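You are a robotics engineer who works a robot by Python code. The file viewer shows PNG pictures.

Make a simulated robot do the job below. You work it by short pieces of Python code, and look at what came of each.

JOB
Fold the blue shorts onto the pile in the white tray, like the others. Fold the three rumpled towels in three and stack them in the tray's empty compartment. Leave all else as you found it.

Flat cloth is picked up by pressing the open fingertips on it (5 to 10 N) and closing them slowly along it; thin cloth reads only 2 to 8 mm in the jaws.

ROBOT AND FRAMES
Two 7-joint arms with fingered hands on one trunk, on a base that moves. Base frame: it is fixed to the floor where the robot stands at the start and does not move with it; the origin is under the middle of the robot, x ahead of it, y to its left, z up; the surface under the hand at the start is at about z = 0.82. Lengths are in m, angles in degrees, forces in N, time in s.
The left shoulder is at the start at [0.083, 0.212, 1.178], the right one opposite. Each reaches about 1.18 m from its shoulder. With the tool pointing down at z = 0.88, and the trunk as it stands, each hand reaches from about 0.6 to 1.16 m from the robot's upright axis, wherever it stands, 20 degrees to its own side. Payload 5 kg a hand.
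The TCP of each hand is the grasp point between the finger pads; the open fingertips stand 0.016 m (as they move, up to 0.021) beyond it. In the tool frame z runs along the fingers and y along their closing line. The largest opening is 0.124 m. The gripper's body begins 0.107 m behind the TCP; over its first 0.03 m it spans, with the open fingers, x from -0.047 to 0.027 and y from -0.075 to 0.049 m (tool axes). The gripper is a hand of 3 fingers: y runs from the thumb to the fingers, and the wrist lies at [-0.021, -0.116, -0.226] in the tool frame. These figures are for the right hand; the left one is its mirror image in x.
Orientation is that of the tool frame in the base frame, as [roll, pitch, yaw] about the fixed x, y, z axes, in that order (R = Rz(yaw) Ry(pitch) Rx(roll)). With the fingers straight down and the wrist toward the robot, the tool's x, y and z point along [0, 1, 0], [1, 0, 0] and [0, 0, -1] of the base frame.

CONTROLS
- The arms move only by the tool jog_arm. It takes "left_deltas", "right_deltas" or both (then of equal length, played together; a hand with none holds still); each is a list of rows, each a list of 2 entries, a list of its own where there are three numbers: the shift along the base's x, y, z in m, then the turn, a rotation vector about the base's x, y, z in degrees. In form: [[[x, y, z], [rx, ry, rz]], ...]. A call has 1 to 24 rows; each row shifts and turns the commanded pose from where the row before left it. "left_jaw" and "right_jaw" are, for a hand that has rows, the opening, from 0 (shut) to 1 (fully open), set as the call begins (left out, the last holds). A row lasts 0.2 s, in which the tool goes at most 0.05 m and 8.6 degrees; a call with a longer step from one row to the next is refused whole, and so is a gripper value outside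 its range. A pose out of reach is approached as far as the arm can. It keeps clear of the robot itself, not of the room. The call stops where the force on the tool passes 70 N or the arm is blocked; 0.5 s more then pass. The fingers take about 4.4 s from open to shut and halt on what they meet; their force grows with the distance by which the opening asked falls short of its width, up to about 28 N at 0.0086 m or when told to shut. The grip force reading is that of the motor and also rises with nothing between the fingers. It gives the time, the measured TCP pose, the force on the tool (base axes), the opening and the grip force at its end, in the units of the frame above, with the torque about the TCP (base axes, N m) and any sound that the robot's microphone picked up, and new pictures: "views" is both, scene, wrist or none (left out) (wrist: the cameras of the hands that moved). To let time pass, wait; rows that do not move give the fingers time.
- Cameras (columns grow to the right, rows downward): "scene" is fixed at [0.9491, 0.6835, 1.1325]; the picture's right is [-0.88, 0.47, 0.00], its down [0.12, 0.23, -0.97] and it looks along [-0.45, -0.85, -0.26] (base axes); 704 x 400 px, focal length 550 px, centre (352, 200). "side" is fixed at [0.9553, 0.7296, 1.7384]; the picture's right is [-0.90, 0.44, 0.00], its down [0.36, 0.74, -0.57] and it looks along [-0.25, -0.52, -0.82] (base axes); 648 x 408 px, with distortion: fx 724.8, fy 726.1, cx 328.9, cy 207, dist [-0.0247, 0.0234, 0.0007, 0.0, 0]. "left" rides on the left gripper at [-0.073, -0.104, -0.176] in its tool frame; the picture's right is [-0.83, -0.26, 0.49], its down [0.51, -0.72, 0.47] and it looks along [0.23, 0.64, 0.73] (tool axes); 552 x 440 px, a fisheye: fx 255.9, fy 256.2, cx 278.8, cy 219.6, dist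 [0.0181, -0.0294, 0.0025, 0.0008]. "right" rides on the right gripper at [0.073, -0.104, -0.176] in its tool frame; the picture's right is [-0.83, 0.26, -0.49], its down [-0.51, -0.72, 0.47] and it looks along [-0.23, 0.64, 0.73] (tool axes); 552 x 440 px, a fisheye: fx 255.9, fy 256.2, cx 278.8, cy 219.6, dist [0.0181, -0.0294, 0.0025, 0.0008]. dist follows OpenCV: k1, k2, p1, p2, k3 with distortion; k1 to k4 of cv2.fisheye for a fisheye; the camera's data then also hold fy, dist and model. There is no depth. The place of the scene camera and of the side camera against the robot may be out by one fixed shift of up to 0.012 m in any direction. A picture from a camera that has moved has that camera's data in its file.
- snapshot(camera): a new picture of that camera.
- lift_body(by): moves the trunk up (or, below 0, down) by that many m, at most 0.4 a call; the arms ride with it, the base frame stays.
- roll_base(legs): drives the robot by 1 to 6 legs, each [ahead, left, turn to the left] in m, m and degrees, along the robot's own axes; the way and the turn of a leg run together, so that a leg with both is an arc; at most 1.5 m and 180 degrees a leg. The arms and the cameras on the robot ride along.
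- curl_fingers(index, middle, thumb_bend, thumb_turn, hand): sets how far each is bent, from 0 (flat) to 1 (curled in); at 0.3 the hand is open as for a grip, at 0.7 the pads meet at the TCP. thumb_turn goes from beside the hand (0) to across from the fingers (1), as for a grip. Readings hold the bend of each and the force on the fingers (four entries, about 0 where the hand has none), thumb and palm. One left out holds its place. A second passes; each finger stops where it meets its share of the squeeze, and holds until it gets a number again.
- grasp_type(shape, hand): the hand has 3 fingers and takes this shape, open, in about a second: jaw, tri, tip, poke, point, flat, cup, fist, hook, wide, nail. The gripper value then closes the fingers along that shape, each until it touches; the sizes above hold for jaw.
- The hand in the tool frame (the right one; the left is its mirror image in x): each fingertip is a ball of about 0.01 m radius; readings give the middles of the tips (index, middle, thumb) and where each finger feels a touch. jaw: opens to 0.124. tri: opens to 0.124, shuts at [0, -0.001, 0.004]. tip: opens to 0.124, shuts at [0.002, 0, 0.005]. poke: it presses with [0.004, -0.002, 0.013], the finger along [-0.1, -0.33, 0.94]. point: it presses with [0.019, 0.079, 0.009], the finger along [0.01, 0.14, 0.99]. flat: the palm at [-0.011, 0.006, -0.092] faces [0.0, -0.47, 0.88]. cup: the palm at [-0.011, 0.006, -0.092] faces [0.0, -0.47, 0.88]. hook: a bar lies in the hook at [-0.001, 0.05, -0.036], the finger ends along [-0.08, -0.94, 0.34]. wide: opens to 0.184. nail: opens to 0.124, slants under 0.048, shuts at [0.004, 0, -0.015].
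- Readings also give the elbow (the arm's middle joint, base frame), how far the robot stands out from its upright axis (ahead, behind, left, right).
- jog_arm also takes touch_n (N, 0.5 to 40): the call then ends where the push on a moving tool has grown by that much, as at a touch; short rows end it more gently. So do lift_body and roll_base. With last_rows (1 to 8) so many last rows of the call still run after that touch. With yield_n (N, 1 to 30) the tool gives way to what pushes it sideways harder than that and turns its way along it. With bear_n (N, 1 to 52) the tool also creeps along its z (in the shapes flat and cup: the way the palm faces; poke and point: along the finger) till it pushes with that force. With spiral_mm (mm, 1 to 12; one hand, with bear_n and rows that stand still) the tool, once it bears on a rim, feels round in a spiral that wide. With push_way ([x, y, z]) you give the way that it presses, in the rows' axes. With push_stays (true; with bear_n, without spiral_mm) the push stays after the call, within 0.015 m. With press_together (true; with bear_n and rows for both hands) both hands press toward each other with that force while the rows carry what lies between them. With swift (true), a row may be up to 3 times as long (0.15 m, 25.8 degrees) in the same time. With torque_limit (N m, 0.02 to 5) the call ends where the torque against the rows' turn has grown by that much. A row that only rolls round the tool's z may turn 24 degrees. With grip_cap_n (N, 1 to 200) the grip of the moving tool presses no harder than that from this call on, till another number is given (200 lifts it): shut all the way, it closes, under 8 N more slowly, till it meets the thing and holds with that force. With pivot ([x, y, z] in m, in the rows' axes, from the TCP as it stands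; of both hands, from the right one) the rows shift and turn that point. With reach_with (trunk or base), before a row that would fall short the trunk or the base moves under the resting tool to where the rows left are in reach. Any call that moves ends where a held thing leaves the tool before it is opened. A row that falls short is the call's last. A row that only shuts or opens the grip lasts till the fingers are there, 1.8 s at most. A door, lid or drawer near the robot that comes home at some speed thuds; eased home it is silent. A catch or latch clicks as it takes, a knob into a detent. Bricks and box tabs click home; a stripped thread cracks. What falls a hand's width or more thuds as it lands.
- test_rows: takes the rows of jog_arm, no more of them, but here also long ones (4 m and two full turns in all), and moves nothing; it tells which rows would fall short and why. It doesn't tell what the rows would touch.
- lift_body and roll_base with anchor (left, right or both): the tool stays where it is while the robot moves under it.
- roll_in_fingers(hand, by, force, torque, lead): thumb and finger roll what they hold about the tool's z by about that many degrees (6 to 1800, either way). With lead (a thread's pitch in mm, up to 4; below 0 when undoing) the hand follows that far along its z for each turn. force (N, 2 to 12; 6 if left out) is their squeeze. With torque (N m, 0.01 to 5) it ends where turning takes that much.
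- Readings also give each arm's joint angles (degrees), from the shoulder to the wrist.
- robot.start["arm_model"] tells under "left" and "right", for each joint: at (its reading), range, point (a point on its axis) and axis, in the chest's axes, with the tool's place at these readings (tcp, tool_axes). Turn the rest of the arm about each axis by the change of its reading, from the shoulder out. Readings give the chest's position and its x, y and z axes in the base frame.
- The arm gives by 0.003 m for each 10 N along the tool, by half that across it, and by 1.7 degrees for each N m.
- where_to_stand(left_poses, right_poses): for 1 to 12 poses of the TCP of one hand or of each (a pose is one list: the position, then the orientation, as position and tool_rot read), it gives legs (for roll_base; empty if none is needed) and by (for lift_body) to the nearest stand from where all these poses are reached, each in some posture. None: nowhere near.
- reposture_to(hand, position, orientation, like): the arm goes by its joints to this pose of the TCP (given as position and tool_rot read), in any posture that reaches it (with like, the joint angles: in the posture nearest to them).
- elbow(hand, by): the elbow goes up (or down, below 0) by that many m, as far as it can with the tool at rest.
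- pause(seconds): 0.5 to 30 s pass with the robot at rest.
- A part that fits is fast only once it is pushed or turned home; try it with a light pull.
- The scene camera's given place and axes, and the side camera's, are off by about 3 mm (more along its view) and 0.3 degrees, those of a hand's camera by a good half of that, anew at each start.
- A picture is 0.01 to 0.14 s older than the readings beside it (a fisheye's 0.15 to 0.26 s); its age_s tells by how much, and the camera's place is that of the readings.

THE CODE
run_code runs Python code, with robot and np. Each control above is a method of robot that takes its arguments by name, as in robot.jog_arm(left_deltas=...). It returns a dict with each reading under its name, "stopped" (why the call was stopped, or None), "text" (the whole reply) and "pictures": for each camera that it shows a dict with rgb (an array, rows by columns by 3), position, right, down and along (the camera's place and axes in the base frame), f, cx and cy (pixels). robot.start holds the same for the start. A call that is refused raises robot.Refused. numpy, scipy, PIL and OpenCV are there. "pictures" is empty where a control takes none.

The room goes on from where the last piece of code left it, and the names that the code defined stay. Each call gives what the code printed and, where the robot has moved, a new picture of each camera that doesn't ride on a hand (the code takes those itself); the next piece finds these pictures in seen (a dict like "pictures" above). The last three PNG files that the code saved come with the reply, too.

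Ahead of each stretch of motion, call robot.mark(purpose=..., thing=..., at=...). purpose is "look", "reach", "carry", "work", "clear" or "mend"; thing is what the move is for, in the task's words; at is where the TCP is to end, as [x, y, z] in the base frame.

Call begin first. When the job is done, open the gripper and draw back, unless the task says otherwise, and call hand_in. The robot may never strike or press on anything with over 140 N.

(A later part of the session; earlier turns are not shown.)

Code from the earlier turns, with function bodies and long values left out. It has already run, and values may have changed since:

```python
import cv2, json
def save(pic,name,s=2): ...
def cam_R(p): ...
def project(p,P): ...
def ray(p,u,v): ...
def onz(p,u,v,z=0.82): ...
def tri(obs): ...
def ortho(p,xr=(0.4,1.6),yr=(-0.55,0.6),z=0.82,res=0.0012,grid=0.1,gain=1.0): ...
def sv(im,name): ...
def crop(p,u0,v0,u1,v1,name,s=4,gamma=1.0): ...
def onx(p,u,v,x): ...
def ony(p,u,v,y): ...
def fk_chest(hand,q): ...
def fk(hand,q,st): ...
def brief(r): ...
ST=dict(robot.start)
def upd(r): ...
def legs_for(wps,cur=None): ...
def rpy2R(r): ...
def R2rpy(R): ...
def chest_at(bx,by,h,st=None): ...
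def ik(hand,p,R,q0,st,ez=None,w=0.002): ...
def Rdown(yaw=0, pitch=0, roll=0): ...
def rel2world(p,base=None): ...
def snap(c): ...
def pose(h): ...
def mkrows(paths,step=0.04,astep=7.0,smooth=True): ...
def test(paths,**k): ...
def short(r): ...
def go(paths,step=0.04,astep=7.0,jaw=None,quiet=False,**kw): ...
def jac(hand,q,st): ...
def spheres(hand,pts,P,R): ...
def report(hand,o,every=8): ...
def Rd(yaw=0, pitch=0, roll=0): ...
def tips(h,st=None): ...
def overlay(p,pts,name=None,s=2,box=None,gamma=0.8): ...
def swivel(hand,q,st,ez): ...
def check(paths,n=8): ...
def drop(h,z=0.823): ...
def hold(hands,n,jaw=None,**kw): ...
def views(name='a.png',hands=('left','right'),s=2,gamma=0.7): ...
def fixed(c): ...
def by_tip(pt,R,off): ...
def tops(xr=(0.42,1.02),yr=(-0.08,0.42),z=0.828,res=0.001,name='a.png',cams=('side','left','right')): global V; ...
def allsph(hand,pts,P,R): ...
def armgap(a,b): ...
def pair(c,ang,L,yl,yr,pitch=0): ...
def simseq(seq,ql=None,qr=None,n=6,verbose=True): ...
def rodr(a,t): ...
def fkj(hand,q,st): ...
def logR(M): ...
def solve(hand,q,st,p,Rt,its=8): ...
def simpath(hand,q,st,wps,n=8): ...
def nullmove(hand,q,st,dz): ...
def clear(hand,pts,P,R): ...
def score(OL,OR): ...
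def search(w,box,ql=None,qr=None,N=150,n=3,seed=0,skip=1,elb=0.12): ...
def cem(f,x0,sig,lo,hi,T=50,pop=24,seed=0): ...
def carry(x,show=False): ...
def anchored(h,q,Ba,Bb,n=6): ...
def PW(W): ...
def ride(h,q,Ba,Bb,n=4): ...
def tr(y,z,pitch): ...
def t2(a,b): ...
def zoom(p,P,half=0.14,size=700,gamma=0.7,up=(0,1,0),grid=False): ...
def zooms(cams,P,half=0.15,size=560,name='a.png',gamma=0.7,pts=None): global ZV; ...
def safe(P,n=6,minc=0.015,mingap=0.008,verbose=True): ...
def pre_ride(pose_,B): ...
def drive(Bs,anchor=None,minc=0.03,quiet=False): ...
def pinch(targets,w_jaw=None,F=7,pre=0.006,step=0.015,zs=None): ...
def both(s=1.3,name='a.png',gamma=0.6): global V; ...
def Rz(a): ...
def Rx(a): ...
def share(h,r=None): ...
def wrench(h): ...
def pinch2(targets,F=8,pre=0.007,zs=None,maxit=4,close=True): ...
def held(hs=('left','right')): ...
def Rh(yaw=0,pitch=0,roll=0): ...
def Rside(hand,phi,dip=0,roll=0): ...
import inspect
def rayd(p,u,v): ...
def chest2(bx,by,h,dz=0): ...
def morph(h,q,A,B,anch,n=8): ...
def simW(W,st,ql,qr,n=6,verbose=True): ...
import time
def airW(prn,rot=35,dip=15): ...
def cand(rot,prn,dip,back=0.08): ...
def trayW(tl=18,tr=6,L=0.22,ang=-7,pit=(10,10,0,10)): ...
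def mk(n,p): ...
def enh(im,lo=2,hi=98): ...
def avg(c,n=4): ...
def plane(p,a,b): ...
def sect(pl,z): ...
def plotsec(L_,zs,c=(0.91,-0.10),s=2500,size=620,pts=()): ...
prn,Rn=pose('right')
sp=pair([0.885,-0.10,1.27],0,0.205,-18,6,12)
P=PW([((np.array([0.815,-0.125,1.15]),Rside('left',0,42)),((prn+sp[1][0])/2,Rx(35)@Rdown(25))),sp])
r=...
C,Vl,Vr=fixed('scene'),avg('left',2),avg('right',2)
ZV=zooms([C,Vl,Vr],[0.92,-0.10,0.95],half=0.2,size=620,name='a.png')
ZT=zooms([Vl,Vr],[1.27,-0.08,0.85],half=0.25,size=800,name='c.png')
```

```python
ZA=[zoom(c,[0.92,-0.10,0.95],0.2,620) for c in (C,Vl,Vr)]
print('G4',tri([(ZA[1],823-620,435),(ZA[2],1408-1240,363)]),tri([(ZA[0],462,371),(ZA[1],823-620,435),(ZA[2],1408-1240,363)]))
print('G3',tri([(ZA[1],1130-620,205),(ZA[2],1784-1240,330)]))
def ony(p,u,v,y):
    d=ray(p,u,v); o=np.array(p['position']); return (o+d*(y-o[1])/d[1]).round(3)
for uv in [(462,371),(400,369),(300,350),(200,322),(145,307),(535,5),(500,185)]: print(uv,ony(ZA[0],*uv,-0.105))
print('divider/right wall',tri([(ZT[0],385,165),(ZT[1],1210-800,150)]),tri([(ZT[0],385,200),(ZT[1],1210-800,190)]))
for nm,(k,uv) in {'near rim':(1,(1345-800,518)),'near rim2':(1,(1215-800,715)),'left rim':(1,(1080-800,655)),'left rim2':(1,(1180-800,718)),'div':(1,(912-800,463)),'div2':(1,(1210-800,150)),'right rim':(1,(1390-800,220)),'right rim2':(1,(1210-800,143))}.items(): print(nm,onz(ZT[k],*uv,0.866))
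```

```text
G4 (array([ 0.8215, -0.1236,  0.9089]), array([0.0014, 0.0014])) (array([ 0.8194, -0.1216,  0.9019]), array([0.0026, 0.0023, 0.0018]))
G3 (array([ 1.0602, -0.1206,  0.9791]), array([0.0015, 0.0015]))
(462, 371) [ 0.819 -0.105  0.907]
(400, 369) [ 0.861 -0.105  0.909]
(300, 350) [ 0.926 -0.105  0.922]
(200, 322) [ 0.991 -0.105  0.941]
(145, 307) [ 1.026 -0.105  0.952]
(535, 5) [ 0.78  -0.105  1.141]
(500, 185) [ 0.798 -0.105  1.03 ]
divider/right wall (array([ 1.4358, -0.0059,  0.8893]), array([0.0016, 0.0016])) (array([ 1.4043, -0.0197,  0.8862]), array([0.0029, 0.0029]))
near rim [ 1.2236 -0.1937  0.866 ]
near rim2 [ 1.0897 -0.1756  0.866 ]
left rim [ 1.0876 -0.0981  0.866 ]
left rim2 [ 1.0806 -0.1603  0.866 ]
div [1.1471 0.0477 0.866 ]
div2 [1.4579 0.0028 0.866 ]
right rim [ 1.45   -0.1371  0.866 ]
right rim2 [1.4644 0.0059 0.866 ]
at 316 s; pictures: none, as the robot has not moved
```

```python
RLh=Rz(-31)@Rx(55)@Rdown(-20)
W=[((np.array([0.86,-0.075,1.295]),Rz(-12)@Rx(32)@Rdown(-19)),(np.array([1.01,-0.13,1.20]),Rside('right',177,50))),
   ((np.array([0.93,-0.06,1.30]),RLh),(np.array([1.07,-0.15,1.11]),Rside('right',172,10))),
   ((np.array([0.93,-0.06,1.30]),RLh),(np.array([0.93,-0.115,1.09]),Rside('right',177,6))),
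   ((np.array([0.93,-0.08,1.29]),Rx(35)@Rdown(-25)),(np.array([1.05,-0.125,1.15]),Rside('right',180,42))),
   pair([1.05,-0.10,1.28],-4,0.205,-18,6,12)]+trayW()
simW(W,ST,ST['left_joint angles'],ST['right_joint angles'],n=4);
```

```text
left maxerr 0.000 min clear post/table/shelf [0.112 0.07  0.056]
    [ 0.86 -0.08  1.29] [ 67.  36. -38. 110.  39. -66.  17.] elb [ 0.48 -0.49  1.18] [0.11 0.3  0.07]
    [ 0.93 -0.06  1.3 ] [ 61.  36. -41. 106.  50. -29.  -4.] elb [ 0.47 -0.52  1.15] [0.13 0.28 0.08]
    [ 0.93 -0.06  1.3 ] [ 61.  36. -41. 106.  50. -29.  -4.] elb [ 0.47 -0.52  1.15] [0.13 0.28 0.09]
    [ 0.93 -0.08  1.29] [ 65.  24. -39. 112.  20. -76.  21.] elb [ 0.57 -0.47  1.14] [0.15 0.25 0.09]
    [ 0.95 -0.09  1.28] [ 71.  18. -37. 102.  34. -94.  24.] elb [ 0.61 -0.43  1.18] [0.16 0.27 0.06]
    [ 1.17 -0.16  1.22] [ 71.   1. -49.  97.  24. -95.  34.] elb [ 0.76 -0.42  1.16] [0.19 0.27 0.07]
    [ 1.17 -0.03  1.1 ] [ 69.  -0. -51.  74.  23. -73.  27.] elb [ 0.77 -0.42  1.15] [0.28 0.26 0.09]
    [ 1.17 -0.14  0.98] [ 58.   2. -54.  84.  22. -79.  32.] elb [ 0.75 -0.47  1.07] [0.3  0.18 0.12]
    [ 1.17 -0.02  0.86] [ 59.  -2. -56.  57.  15. -50.  28.] elb [ 0.79 -0.47  1.08] [0.31 0.07 0.23]
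right maxerr 0.000 min clear post/table/shelf [0.054 0.069 0.075]
    [ 1.01 -0.13  1.2 ] [ 47.   8.  -6. 109.  36. -94.  42.] elb [ 1.23 -0.53  1.02] [0.27 0.18 0.07]
    [ 1.07 -0.15  1.11] [ 27.  -1.  15. 105.  61. -71.  32.] elb [ 1.17 -0.67  0.92] [0.2  0.13 0.16]
    [ 0.93 -0.12  1.09] [ 29.  -9.   7.  96.  59. -64.  27.] elb [ 1.09 -0.65  0.94] [0.23 0.09 0.26]
    [ 1.05 -0.13  1.15] [ 41.   9.   0. 105.  46. -87.  34.] elb [ 1.24 -0.57  0.99] [0.23 0.12 0.16]
    [ 1.15 -0.11  1.28] [  62.   25.  -20.  109.   26. -103.   24.] elb [ 1.35 -0.48  1.13] [0.21 0.19 0.08]
    [ 1.38 -0.18  1.22] [ 43.  42.   2. 113.  40. -96.  14.] elb [ 1.48 -0.62  1.1 ] [0.09 0.25 0.1 ]
    [ 1.38 -0.05  1.1 ] [ 46.  35.  -7.  92.  32. -78.   7.] elb [ 1.43 -0.59  1.07] [0.05 0.24 0.12]
    [ 1.38 -0.16  0.98] [ 30.  37.  -3. 101.  35. -81.  10.] elb [ 1.45 -0.68  1.03] [0.06 0.2  0.15]
    [ 1.38 -0.04  0.86] [ 35.  29.  -8.  78.  27. -54.   2.] elb [ 1.39 -0.64  1.01] [0.07 0.07 0.25]
armgap [0.059 0.148 0.157 0.122 0.036 0.04  0.051 0.051 0.051]
at 316 s; pictures: none, as the robot has not moved
```

```python
if safe(PW(W[:2])):
    robot.mark(purpose='mend',thing='green towel',at=[1.07,-0.15,1.11])
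    r=go(PW(W[:1]),quiet=True)
    r=hold(['right'],1,jaw=0.36)
    r=go(PW(W[1:2])); held()
    time.sleep(1.2)
    C,Vl,Vr=fixed('scene'),avg('left',2),avg('right',2)
    ZA=zooms([C,Vl,Vr],[0.95,-0.10,1.12],half=0.19,size=620)
```

```text
OK  gap 0.051 | left clr [0.11  0.281 0.069] err 0.000 elbz 1.15 | right clr [0.203 0.134 0.073] err 0.000 elbz 0.92 
t=322.0 stop=None
 L p[0.9298, -0.0598, 1.2993] rot[126.9, -16.2, 137.0] F[1.3, 1.8, -2.2] w0.0000 g27.5 ff[0.0, 0.1, 0.1, 0.1, 0.0, 0.1] elb[0.47, -0.52, 1.15] q[61, 36, -41, 106, 51, -29, -4]
 R p[1.0689, -0.1501, 1.1096] rot[-180.0, -80.1, 171.8] F[0.7, 0.4, 0.4] w0.0445 g0.1 ff[0.1, 0.0, 0.0, 0.0, 0.0, 0.0] elb[1.27, -0.69, 0.93] q[24, 13, 3, 106, 68, -57, 39]
 base [0.9473, -0.8667, 89.7] chest [0.9505, -0.8693, 1.3738]
  + left joints allow a turn about the tool's z of: [270.0, -150.0]
  + right joints allow a turn about the tool's z of: [180.0, -190.0]
grip {'left': (27.5, [0.0022, 0.0028, -0.0138]), 'right': (0.1, [0.0319, 0.0314, -0.0329])}
at 325 s; pictures: scene, side, a.png
```

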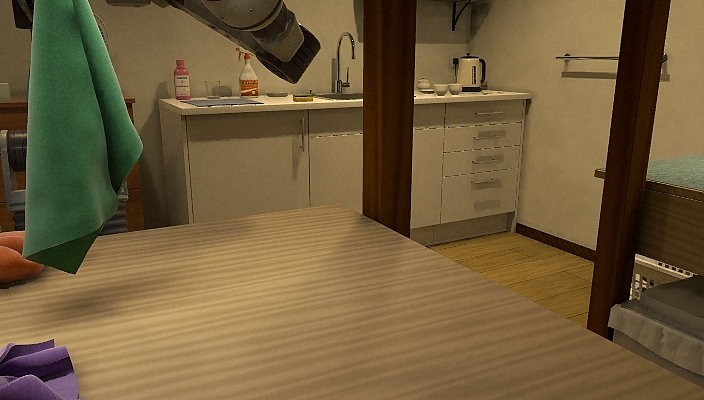

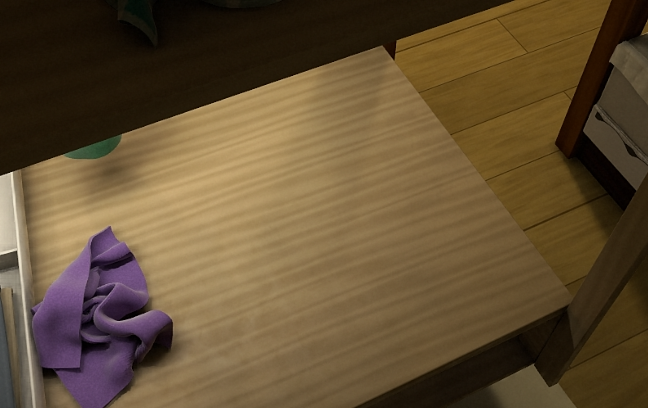

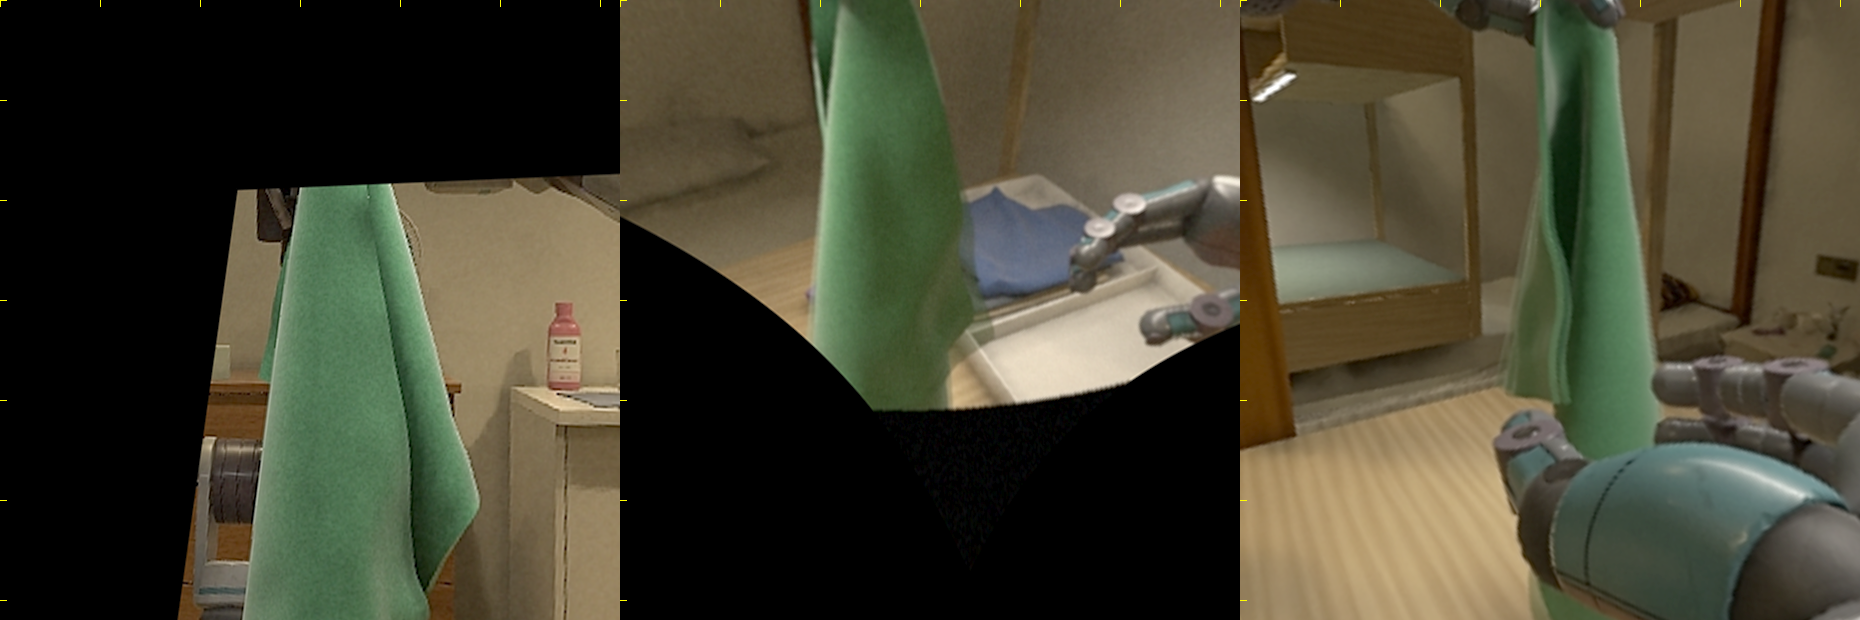

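```python
time.sleep(2)
C,Vl,Vr=fixed('scene'),snap('left'),snap('right')
ZA=zooms([C,Vl,Vr],[0.96,-0.12,1.11],half=0.11,size=620)
```

```text
at 330 s; pictures: a.png
```

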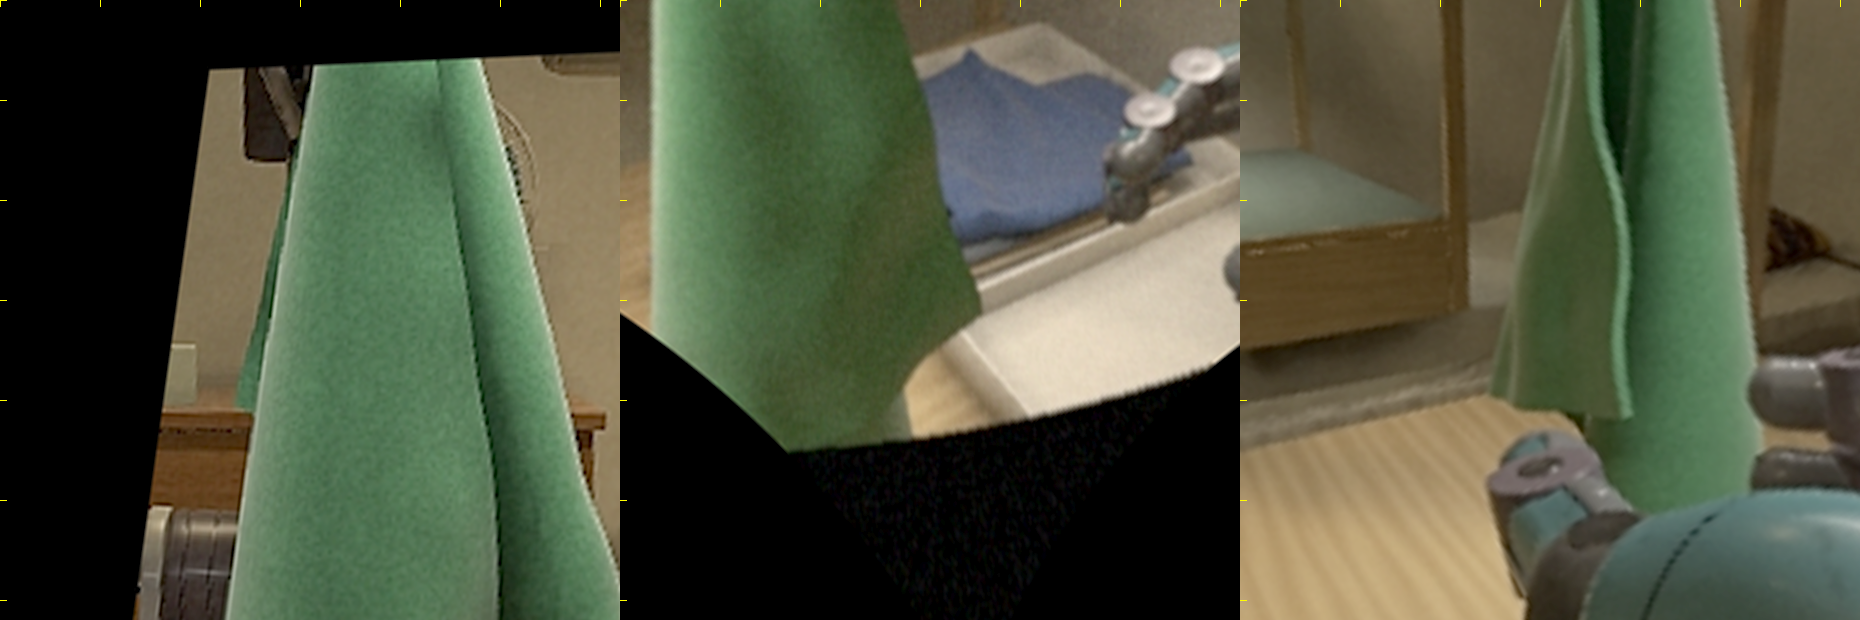

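```python
G1=tri([(ZA[1],983-620,313),(ZA[2],1632-1240,416)]); print(G1,tri([(ZA[0],236,408),(ZA[1],983-620,313),(ZA[2],1632-1240,416)]))
L2={'left edge':plane(ZA[1],(945-620,200),(983-620,313)),'right edge':plane(ZA[2],(1622-1240,270),(1624-1240,410)),'scene edge':plane(ZA[0],(265,280),(236,408)),
    'scene sil':plane(ZA[0],(280,260),(240,520)),'right sil':plane(ZA[2],(1735-1240,150),(1762-1240,440)),
    'right P':plane(ZA[2],(1530-1240,220),(1492-1240,395)),'left P':plane(ZA[1],(652-620,50),(654-620,320)),
    'right bot':plane(ZA[2],(1632-1240,416),(1510-1240,408)),'left bot':plane(ZA[1],(983-620,313),(915-620,360))}
plotsec(L2,[1.085,1.105],pts=[G1[0]]+list(tips('right')),c=(0.97,-0.12))
d=np.cross(L2['right bot'][0],L2['left bot'][0]); print(d/np.linalg.norm(d))
d=np.cross(L2['right edge'][0],L2['left edge'][0]); print(d/np.linalg.norm(d))
T=tips('right'); print(T,project(ZA[1],T)+[620,0])
```

```text
(array([ 0.9952, -0.1104,  1.0793]), array([0.0017, 0.0017])) (array([ 0.991 , -0.1094,  1.0776]), array([0.0054, 0.0046, 0.0031]))
[-0.9009  0.1955 -0.3876]
[ 0.237  -0.1228 -0.9637]
[[ 1.0671 -0.1176  1.1161]
 [ 1.072  -0.1188  1.093 ]
 [ 1.0612 -0.1822  1.1088]] [[1127.5901  177.9838]
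 [1126.9257  218.0521]
 [1248.0913  281.9566]]
at 330 s; pictures: a.png
```

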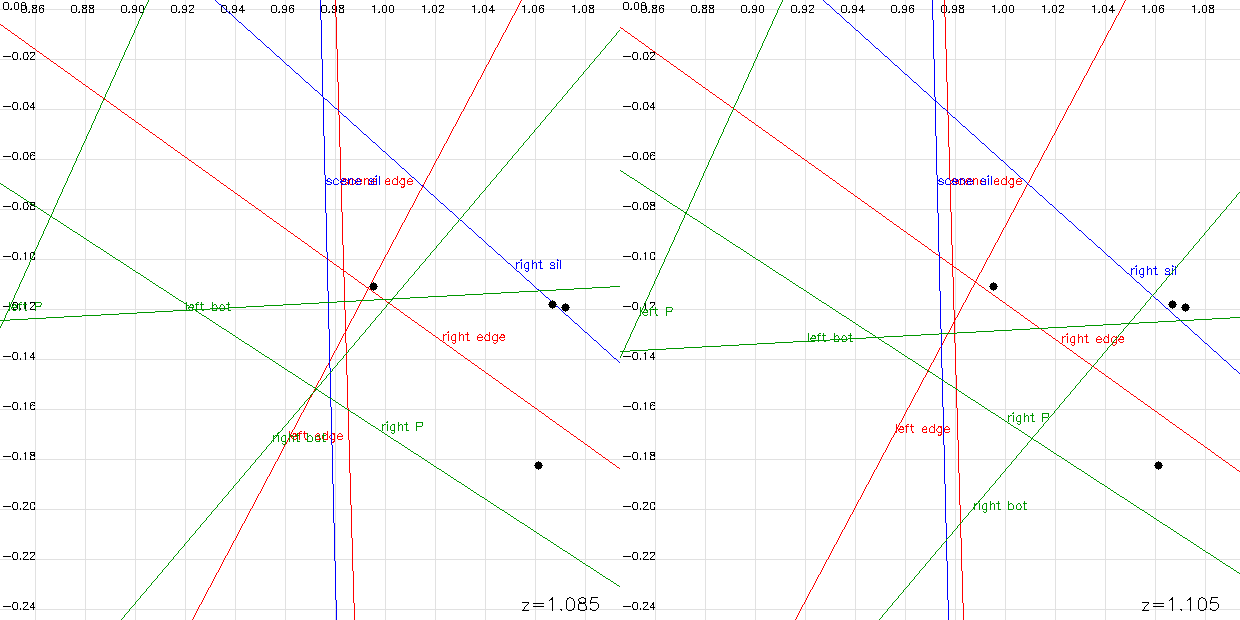

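```python
Rg=Rside('right',171,14); g=np.array([0.958,-0.113,1.096]); pre=g-Rg[:,2]*0.065
P={'right':[(pre,Rg),(g,Rg)]}
if safe(P):
    robot.mark(purpose='reach',thing='green towel',at=g.tolist())
    r=go(P,step=0.025,quiet=True)
    Vl,Vr=snap('left'),snap('right'); T=tips('right')
    ZA=zooms([Vl,Vr],g,half=0.08,size=620,pts=list(T))
```

```text
OK  gap 0.154 | right clr [0.213 0.121 0.24 ] err 0.000 elbz 0.93
at 334 s; pictures: scene, side, a.png
```

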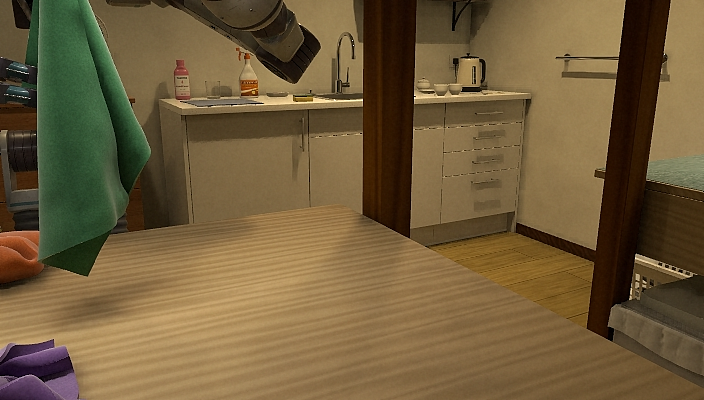

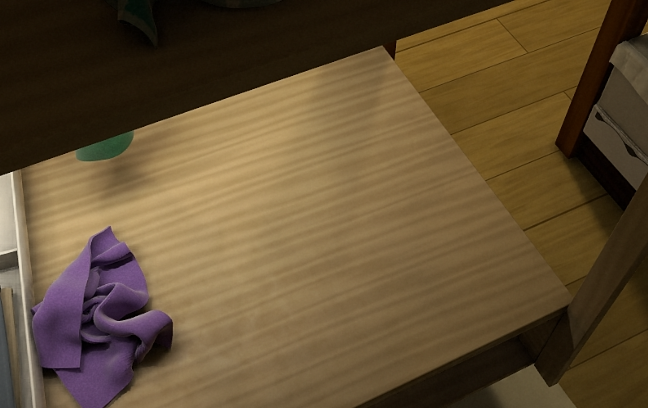

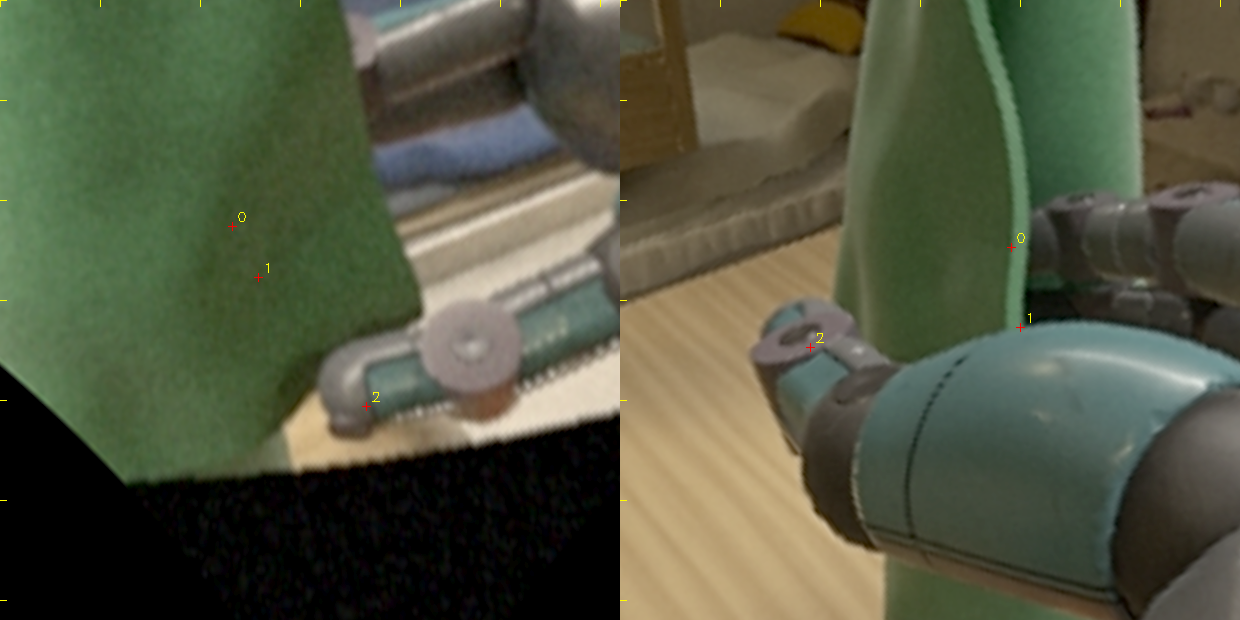

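```python
r=hold(['right'],2,jaw=0); held()
TU=np.array([np.cos(np.radians(-7.8)),np.sin(np.radians(-7.8)),0]); TV=np.array([-TU[1],TU[0],0]); TC=np.array([1.272,-0.0854,0])
W=[((np.array([0.93,-0.08,1.295]),Rx(35)@Rdown(-25)),(np.array([1.055,-0.125,1.155]),Rside('right',178,42))),
   pair([1.06,-0.10,1.285],-4,0.207,-16,8,14),pair([1.262,-0.10,1.275],-7.8,0.207,-16,8,12)]
if held() and safe(PW(W)):
    robot.mark(purpose='carry',thing='green towel',at=W[-1][1][0].round(3).tolist())
    r=go(PW(W),step=0.035); held()
    time.sleep(2.0)
    Vl,Vr=snap('left'),snap('right')
    ZA=zooms([Vl,Vr],[1.27,-0.10,0.95],half=0.28,size=900)
```

```text
grip {'left': (28.3, [0.0022, 0.0028, -0.0138]), 'right': (27.5, [0.0068, 0.0038, -0.0122])}
grip {'left': (28.3, [0.0022, 0.0028, -0.0138]), 'right': (27.5, [0.0068, 0.0038, -0.0122])}
OK  gap 0.038 | left clr [0.141 0.257 0.048] err 0.000 elbz 1.21 | right clr [0.058 0.138 0.081] err 0.000 elbz 1.21 
t=345.1 stop=None
 L p[1.1606, -0.087, 1.2756] rot[168.4, -3.5, 156.5] F[0.0, 1.0, -0.3] w0.0000 g28.1 ff[0.0, 0.1, 0.0, 0.0, 0.0, 0.1] elb[0.75, -0.39, 1.24] q[81, 3, -52, 86, 30, -88, 35]
 R p[1.3668, -0.115, 1.2743] rot[167.8, 1.7, -179.9] F[0.0, 0.3, -0.1] w0.0000 g27.8 ff[0.0, 0.0, 0.0, 0.0, 0.0, 0.1] elb[1.53, -0.6, 1.2] q[59, 52, -20, 104, 48, -85, 22]
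 base [0.9473, -0.8667, 89.7] chest [0.9504, -0.8698, 1.3743]
  + left joints allow a turn about the tool's z of: [130.0, -130.0]
  + right joints allow a turn about the tool's z of: [140.0, -190.0]
grip {'left': (28.1, [0.0022, 0.0028, -0.0138]), 'right': (27.8, [0.0066, 0.003, -0.0112])}
at 348 s; pictures: scene, side, a.png
```

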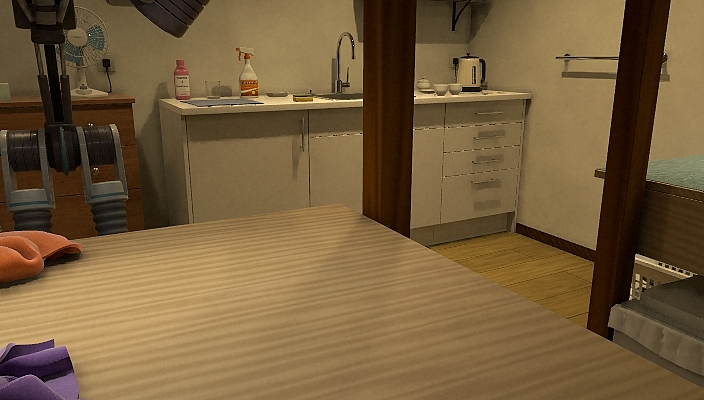

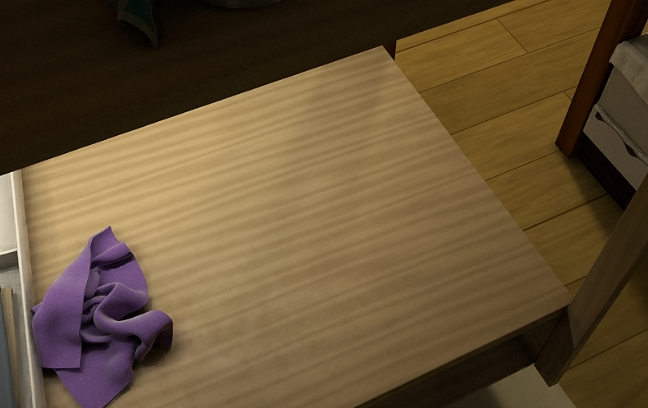

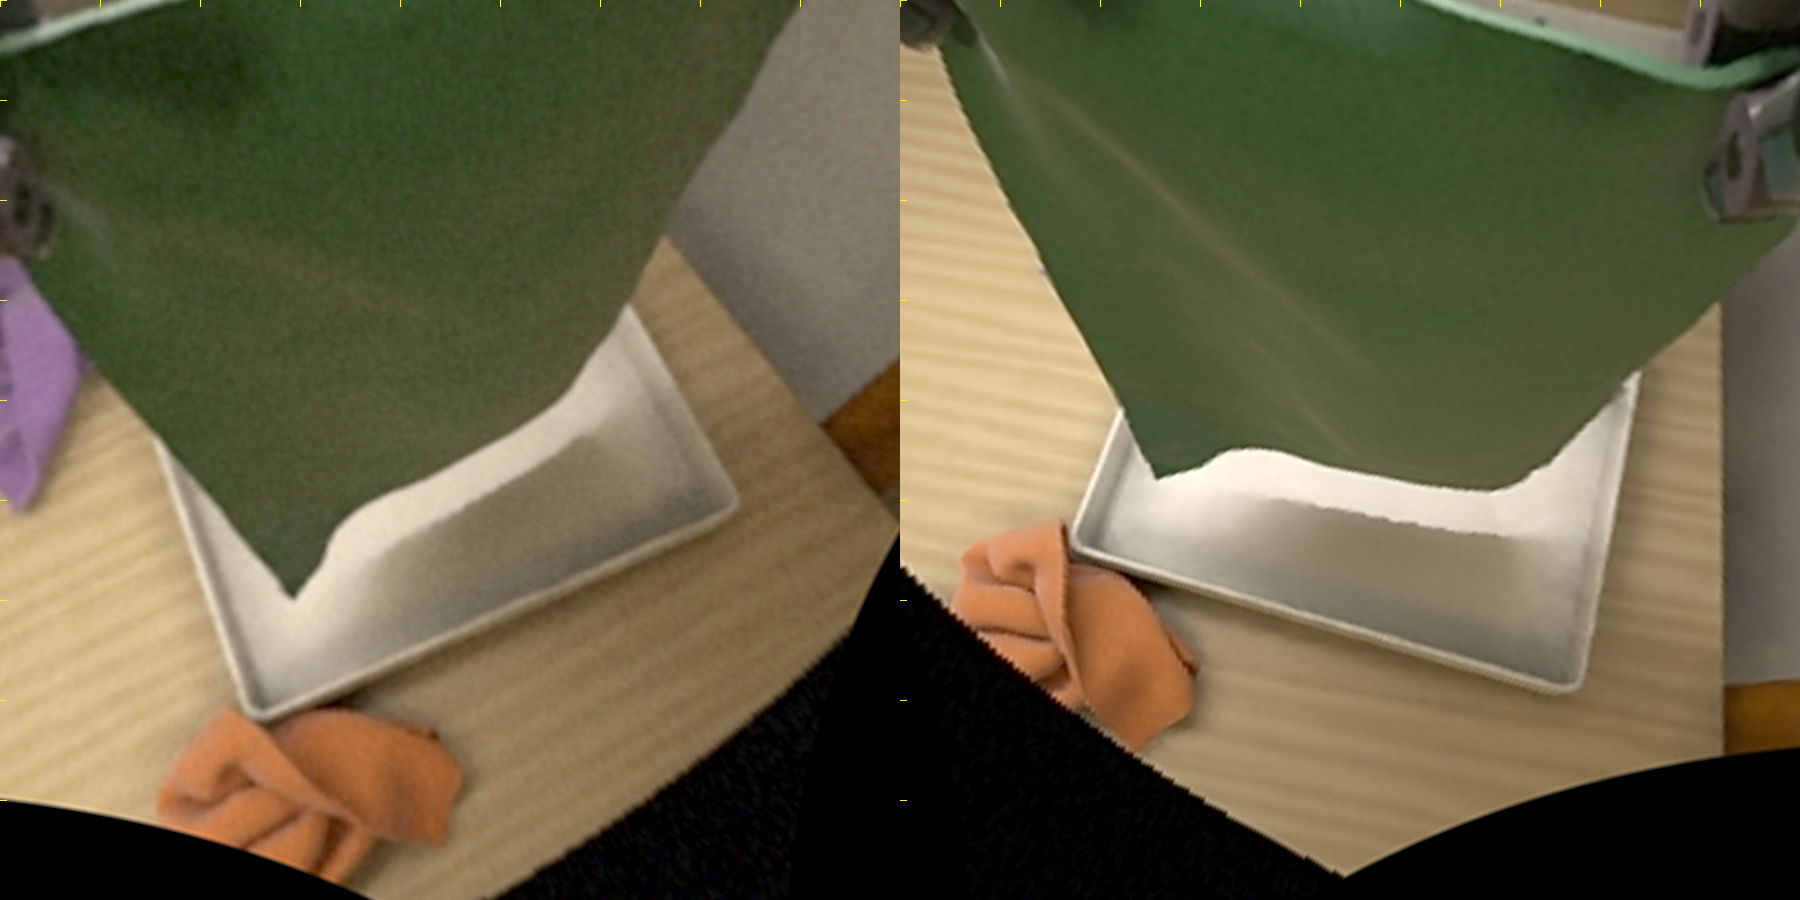

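```python
def uvz(P): d=np.array(P)-TC; return np.array([d@TU,d@TV,P[2]]).round(3)
for nm,a,b in [('G4',(293,600),(1158,479)),('G3',(570,391),(1550,463)),('rimNL',(252,721),(1070,549)),('rimNR',(740,506),(1578,692))]:
    X=tri([(ZA[0],*a),(ZA[1],b[0]-900,b[1])]); print(nm,X,uvz(X[0]))
for k,uv in [(0,(252,718)),(0,(737,505)),(1,(1073-900,547)),(1,(1575-900,688)),(0,(160,445)),(1,(1635-900,380))]: print(uvz(onz(ZA[k],*uv,0.866)))
print(uvz(pose('left')[0]),uvz(pose('right')[0]))
ZB=zooms([Vl,Vr],[1.263,-0.10,1.28],half=0.17,size=900,name='b.png')
import shutil,importlib,os
print([shutil.which(x) for x in('gcc','cc','clang','tcc')],[m for m in('numba','jax','torch','cffi','mujoco') if importlib.util.find_spec(m)],os.cpu_count())
```

```text
G4 (array([ 1.1387, -0.1185,  0.8911]), array([0.0011, 0.0011])) [-0.128 -0.051  0.891]
G3 (array([ 1.4303, -0.0392,  0.7636]), array([0.0115, 0.0115])) [0.151 0.067 0.764]
rimNL (array([ 1.0736, -0.1669,  0.847 ]), array([0.0022, 0.0022])) [-0.186 -0.108  0.847]
rimNR (array([ 1.439 , -0.2196,  0.8691]), array([0.0009, 0.0009])) [ 0.184 -0.11   0.869]
[-0.181 -0.106  0.866]
[ 0.183 -0.108  0.866]
[-0.176 -0.11   0.866]
[ 0.182 -0.109  0.866]
[-0.181  0.102  0.866]
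[0.185 0.123 0.866]
[-0.11  -0.017  1.276] [ 0.098 -0.016  1.274]
[None, None, None, None] ['mujoco'] 2
at 348 s; pictures: b.png
```

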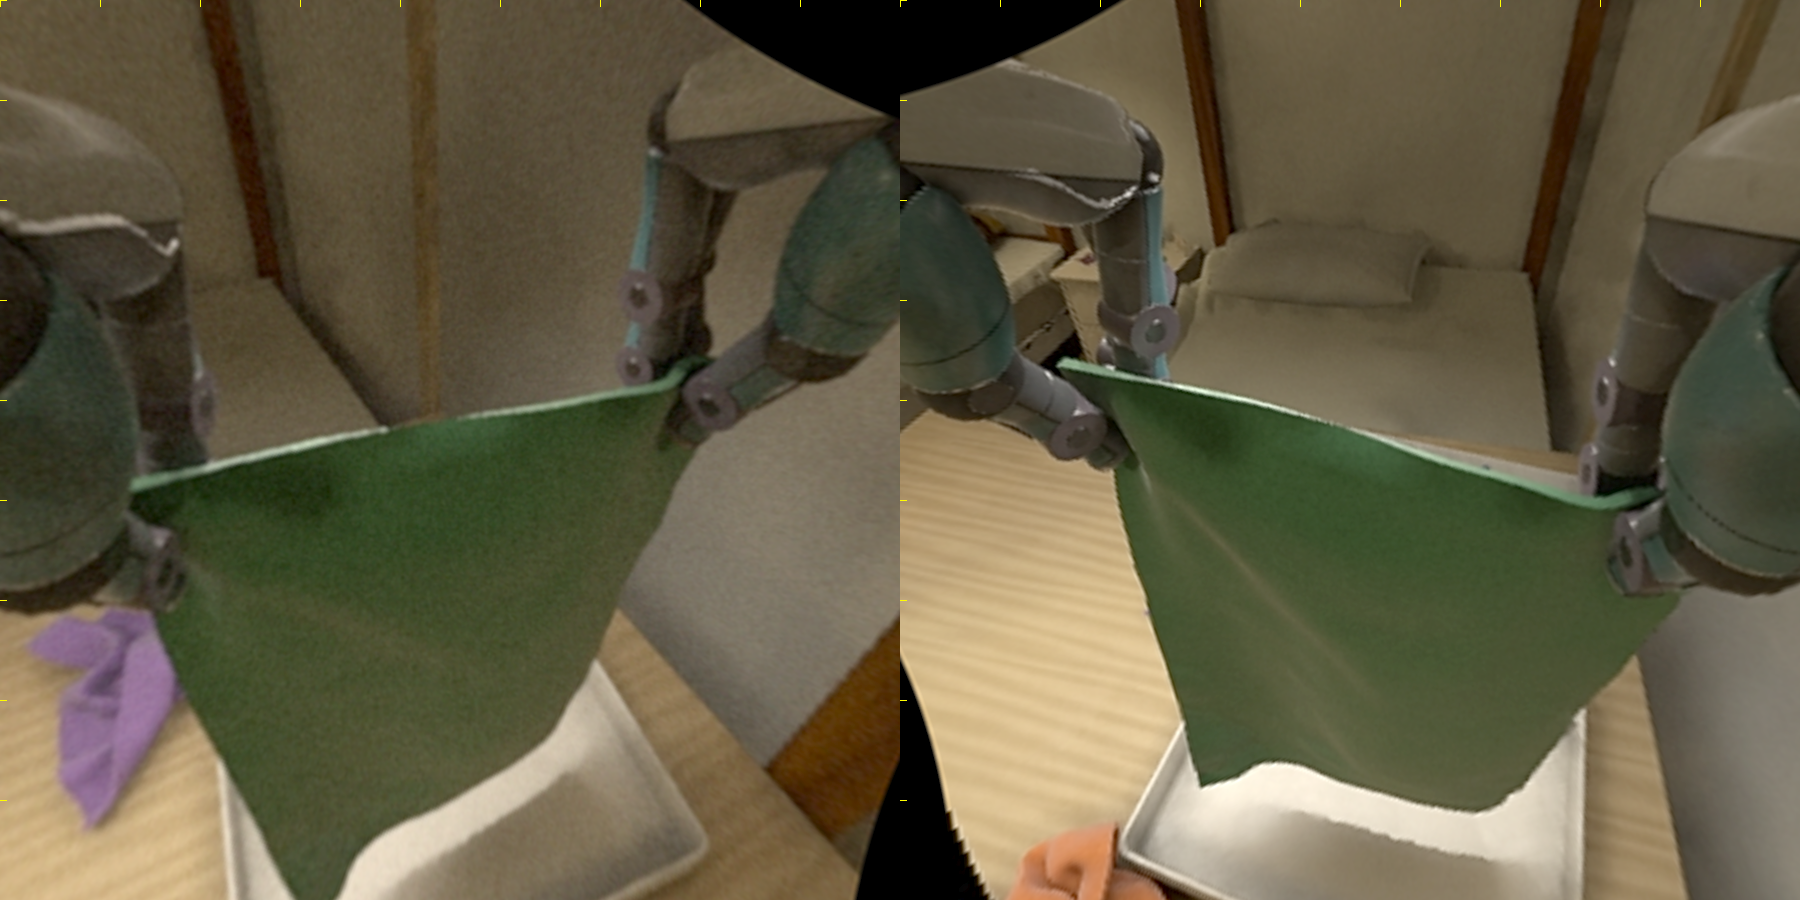

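```python
def strip(path,L=0.37,c=0.027,mu=0.7,muc=0.7,N=37,floor=None,th=0.004,dstep=0.004,tab=0.035,clampk=0.5,keep=None):
    """2D heavy strip. path: rows (v,z,pitch deg) of the grip, z above the floor. returns list of shapes. units: weight per length 1"""
    ds=L/N; B=c**3; path=np.array(path,float)
    S=np.r_[0,np.cumsum(np.linalg.norm(np.diff(path[:,:2],axis=0),axis=1)+1e-9)]; ts=np.linspace(0,S[-1],int(S[-1]/dstep)+2)
    PP=np.stack([np.interp(ts,S,path[:,k]) for k in range(3)],1)
    t=np.full(N,-np.pi/2); D=np.eye(N)[1:]-np.eye(N)[:-1]; KB=B/ds*D.T@D; kc=clampk*B/ds
    Lw=np.tril(np.ones((N,N))); m=np.full(N,ds); m[-1]/=2; kn=400*ds/0.01; eps=2e-4; visc=0.6*ds/0.01*0.1
    fl=floor if floor is not None else (lambda v:0*v)
    def X(t,h): return h+np.cumsum(ds*np.stack([np.cos(t),np.sin(t)],1),0)
    I,Jx=np.meshgrid(np.arange(N),np.arange(N-1),indexing='ij'); far=(I-Jx>3)|(Jx-I>2)
    x=X(t,PP[0,:2]); out=[]; marks=[int(np.argmin(abs(ts-s))) for s in S]
    lamf=np.zeros(N)
    for it,(hv,hz,hp) in enumerate(PP):
        h=np.array([hv,hz]); t0=-np.pi/2+np.radians(hp); xp=x.copy()
        a=xp[:-1]; e=xp[1:]-a; r=xp[:,None]-a[None]; s=np.clip((r*e).sum(2)/ds**2,0,1); dv=r-s[...,None]*e; d=np.linalg.norm(dv,axis=2); d[~far]=9
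        j=d.argmin(1); i=np.arange(N); ok=d[i,j]<th+0.008; i,j=i[ok],j[ok]; s=s[i,j]; nn=dv[i,j]/d[i,j][:,None]; tt=np.stack([-nn[:,1],nn[:,0]],1)
        A=np.zeros((len(i),N)); k=np.arange(len(i)); A[k,i]+=1; A[k,j]-=1-s; A[k,j+1]-=s
        Cn=np.hstack([A*nn[:,:1],A*nn[:,1:]]); Ct=np.hstack([A*tt[:,:1],A*tt[:,1:]]); gap=np.full(len(i),th)
        f0=fl(xp[:,0]); sl=(fl(xp[:,0]+0.002)-fl(xp[:,0]-0.002))/0.004; q=np.sqrt(1+sl**2)
        Cn=np.vstack([Cn,np.hstack([np.diag(-sl/q),np.diag(1/q)])]); Ct=np.vstack([Ct,np.hstack([np.diag(1/q),np.diag(sl/q)])]); gap=np.r_[gap,th/2+(f0-sl*xp[:,0])/q]
        mus=np.r_[np.full(len(i),muc),np.full(N,mu)]; yp=xp.T.ravel(); kk=kn*0.1
        lam=kk*np.maximum(gap-Cn@yp,0)*mus; g0=np.r_[np.zeros(N),m]
        def En(t):
            y=X(t,h).T.ravel(); pen=np.maximum(gap-Cn@y,0); u=Ct@(y-yp)
            return 0.5*t@KB@t+0.5*kc*(t[0]-t0)**2+g0@y+0.5*kk*pen@pen+lam@np.sqrt(u*u+eps**2)+0.5*visc*((y-yp)**2).sum(),y,pen,u
        E,y,pen,u=En(t)
        for k in range(14):
            w=lam/np.sqrt(u*u+eps**2); gy=g0-kk*Cn.T@pen+Ct.T@(w*u)+visc*(y-yp)
            J=np.vstack([Lw*(-ds*np.sin(t)),Lw*(ds*np.cos(t))]); g=KB@t+J.T@gy; g[0]+=kc*(t[0]-t0)
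            An=Cn[pen>0]@J; At=Ct[lam>0]@J
            geo=-(Lw.T@gy[:N])*ds*np.cos(t)-(Lw.T@gy[N:])*ds*np.sin(t)
            H=KB+kk*An.T@An+(At.T*w[lam>0])@At+visc*J.T@J+np.diag(np.maximum(geo,0)); H[0,0]+=kc
            dt=-np.linalg.solve(H,g); al=1
            while al>1e-3:
                E2,y2,p2,u2=En(t+al*dt)
                if E2<=E: break
                al*=0.4
            mv=abs(y2-y).max(); t=t+al*dt; E,y,pen,u=E2,y2,p2,u2
            if mv<2e-5 and al==1: break
        x=y.reshape(2,N).T
        if it in marks: out.append(np.vstack([h,x]))
    return out
def drawstrips(runs,name='a.png',s=1500,W=420,H=640,labels=None):
    ims=[]
    for k,o in enumerate(runs):
        im=np.full((H,W,3),255,np.uint8); T=lambda P:np.stack([W/2+P[:,0]*s,H-20-P[:,1]*s],1).round().astype(np.int32)
        for v in np.arange(-0.12,0.121,0.02): cv2.polylines(im,[T(np.array([[v,0],[v,0.4]]))],False,(200,200,200) if abs(v)>1e-6 else (120,120,120),1)
        for z in np.arange(0,0.41,0.02): cv2.polylines(im,[T(np.array([[-0.13,z],[0.13,z]]))],False,(230,230,230),1)
        for i,x in enumerate(o): cv2.polylines(im,[T(x)],False,(255,0,0) if i==len(o)-1 else (0,int(200*i/len(o)),255-int(200*i/len(o))),2 if i==len(o)-1 else 1,cv2.LINE_AA)
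        if labels: cv2.putText(im,labels[k],(5,15),0,0.5,(0,0,0),1)
        ims.append(im)
    sv(np.hstack(ims),name)
path=[(-0.085,0.385,10),(-0.06,0.368,10),(0.0,0.345,10),(0.05,0.30,10),(0.06,0.255,10),(0.04,0.22,10),(-0.02,0.17,10),(-0.06,0.125,5),(-0.05,0.095,0),(-0.01,0.065,-5),(0.02,0.035,-10)]
t0=time.time(); runs=[strip(path,c=c) for c in (0.02,0.027,0.034)]; print(time.time()-t0)
drawstrips(runs,labels=['c=.02','c=.027','c=.034'])
```

```text
0.28135156631469727
at 348 s; pictures: a.png
```

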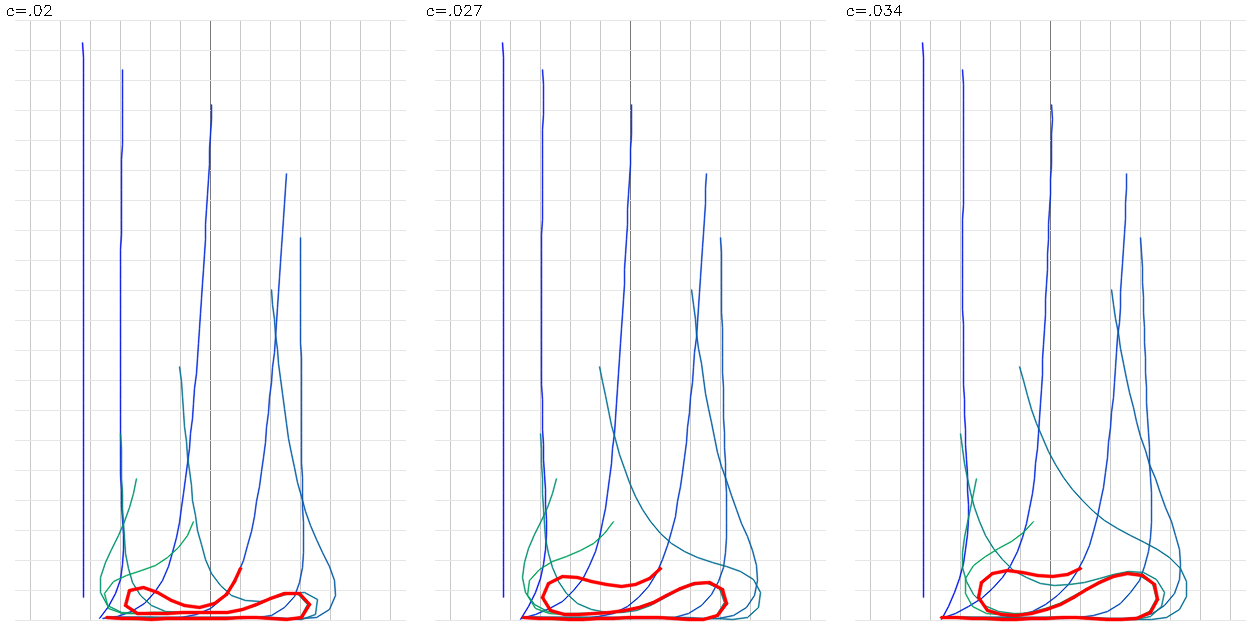

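```python
from scipy.interpolate import PchipInterpolator
def evalZ(x,tab=0.035):
    v=x[::-1,0]; N=len(v)-1; ds=np.linalg.norm(x[1]-x[0])
    i1=np.argmax(v[:N//2+3]); i2=i1+np.argmin(v[i1:]); k=max(i2+3,N-5)
    return np.array([v[0],v[i1]+0.002,v[i2]-0.002,v[min(k,N)]+(N-min(k,N))*ds+tab-0.003])
ZS=np.array([0.385,0.368,0.345,0.30,0.255,0.215,0.17,0.125,0.095,0.065,0.036])
PIT=np.array([10,10,10,10,8,6,4,0,-5,-10,-15])
def mkpath(vs,dz=0): 
    k=np.arange(len(ZS)); kk=np.linspace(0,len(ZS)-1,2*len(ZS)-1)
    return np.stack([PchipInterpolator(k,y)(kk) for y in (vs,ZS+dz,PIT)],1)
CASES=[dict(c=0.019,mu=0.9,muc=0.9),dict(c=0.024,mu=0.5,muc=0.6),dict(c=0.024,mu=0.9,muc=0.9),dict(c=0.029,mu=0.7,muc=0.8)]
def cost(vs,verbose=False,cases=CASES):
    E=0; runs=[]
    for cs in cases:
        o=strip(mkpath(vs),**cs); e=evalZ(o[-1]); runs.append(o[::2])
        E+=(e[0]-e[2])**2+(e[1]-e[3])**2+0.3*((e.sum())/4)**2+max(0,max(abs(x[x[:,1]<0.05,0]).max() if (x[:,1]<0.05).any() else 0 for x in o)-0.098)**2*3
        if verbose: print(cs,e.round(3))
    return (E/len(cases)+0.002*np.sum(np.diff(vs,2)**2),runs) if verbose else E/len(cases)+0.002*np.sum(np.diff(vs,2)**2)
v0=np.array([-0.08,-0.055,0.005,0.055,0.06,0.03,-0.03,-0.07,-0.06,-0.02,0.025])
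rng=np.random.default_rng(0); mean=v0.copy(); sd=np.r_[0,np.full(10,0.008)]; t0=time.time(); best=(cost(v0),v0)
for g_ in range(7):
    X_=mean+rng.normal(size=(16,11))*sd; X_[:,0]=X_[:,1]-0.025; X_[:,0]=np.maximum(X_[:,0],-0.085); cs=np.array([cost(x) for x in X_]); o=np.argsort(cs)[:5]
    if cs[o[0]]<best[0]: best=(cs[o[0]],X_[o[0]])
    mean=X_[o].mean(0); sd=0.6*sd+0.4*X_[o].std(0); print(g_,np.sqrt(cs[o[0]]).round(4),round(time.time()-t0))
print(mean.round(3)); E,runs=cost(mean,True); print(np.sqrt(E)); drawstrips(runs)
```

```text
0 0.0065 7
1 0.0067 13
2 0.0056 19
3 0.0056 25
4 0.0052 31
5 0.0052 37
6 0.0049 43
[-0.077 -0.052 -0.006  0.033  0.054  0.029 -0.032 -0.074 -0.056 -0.025
  0.021]
{'c': 0.019, 'mu': 0.9, 'muc': 0.9} [-0.067  0.063 -0.066  0.065]
{'c': 0.024, 'mu': 0.5, 'muc': 0.6} [-0.067  0.061 -0.066  0.062]
{'c': 0.024, 'mu': 0.9, 'muc': 0.9} [-0.067  0.061 -0.067  0.062]
{'c': 0.029, 'mu': 0.7, 'muc': 0.8} [-0.067  0.059 -0.068  0.057]
0.004872567948512834
at 348 s; pictures: a.png
```

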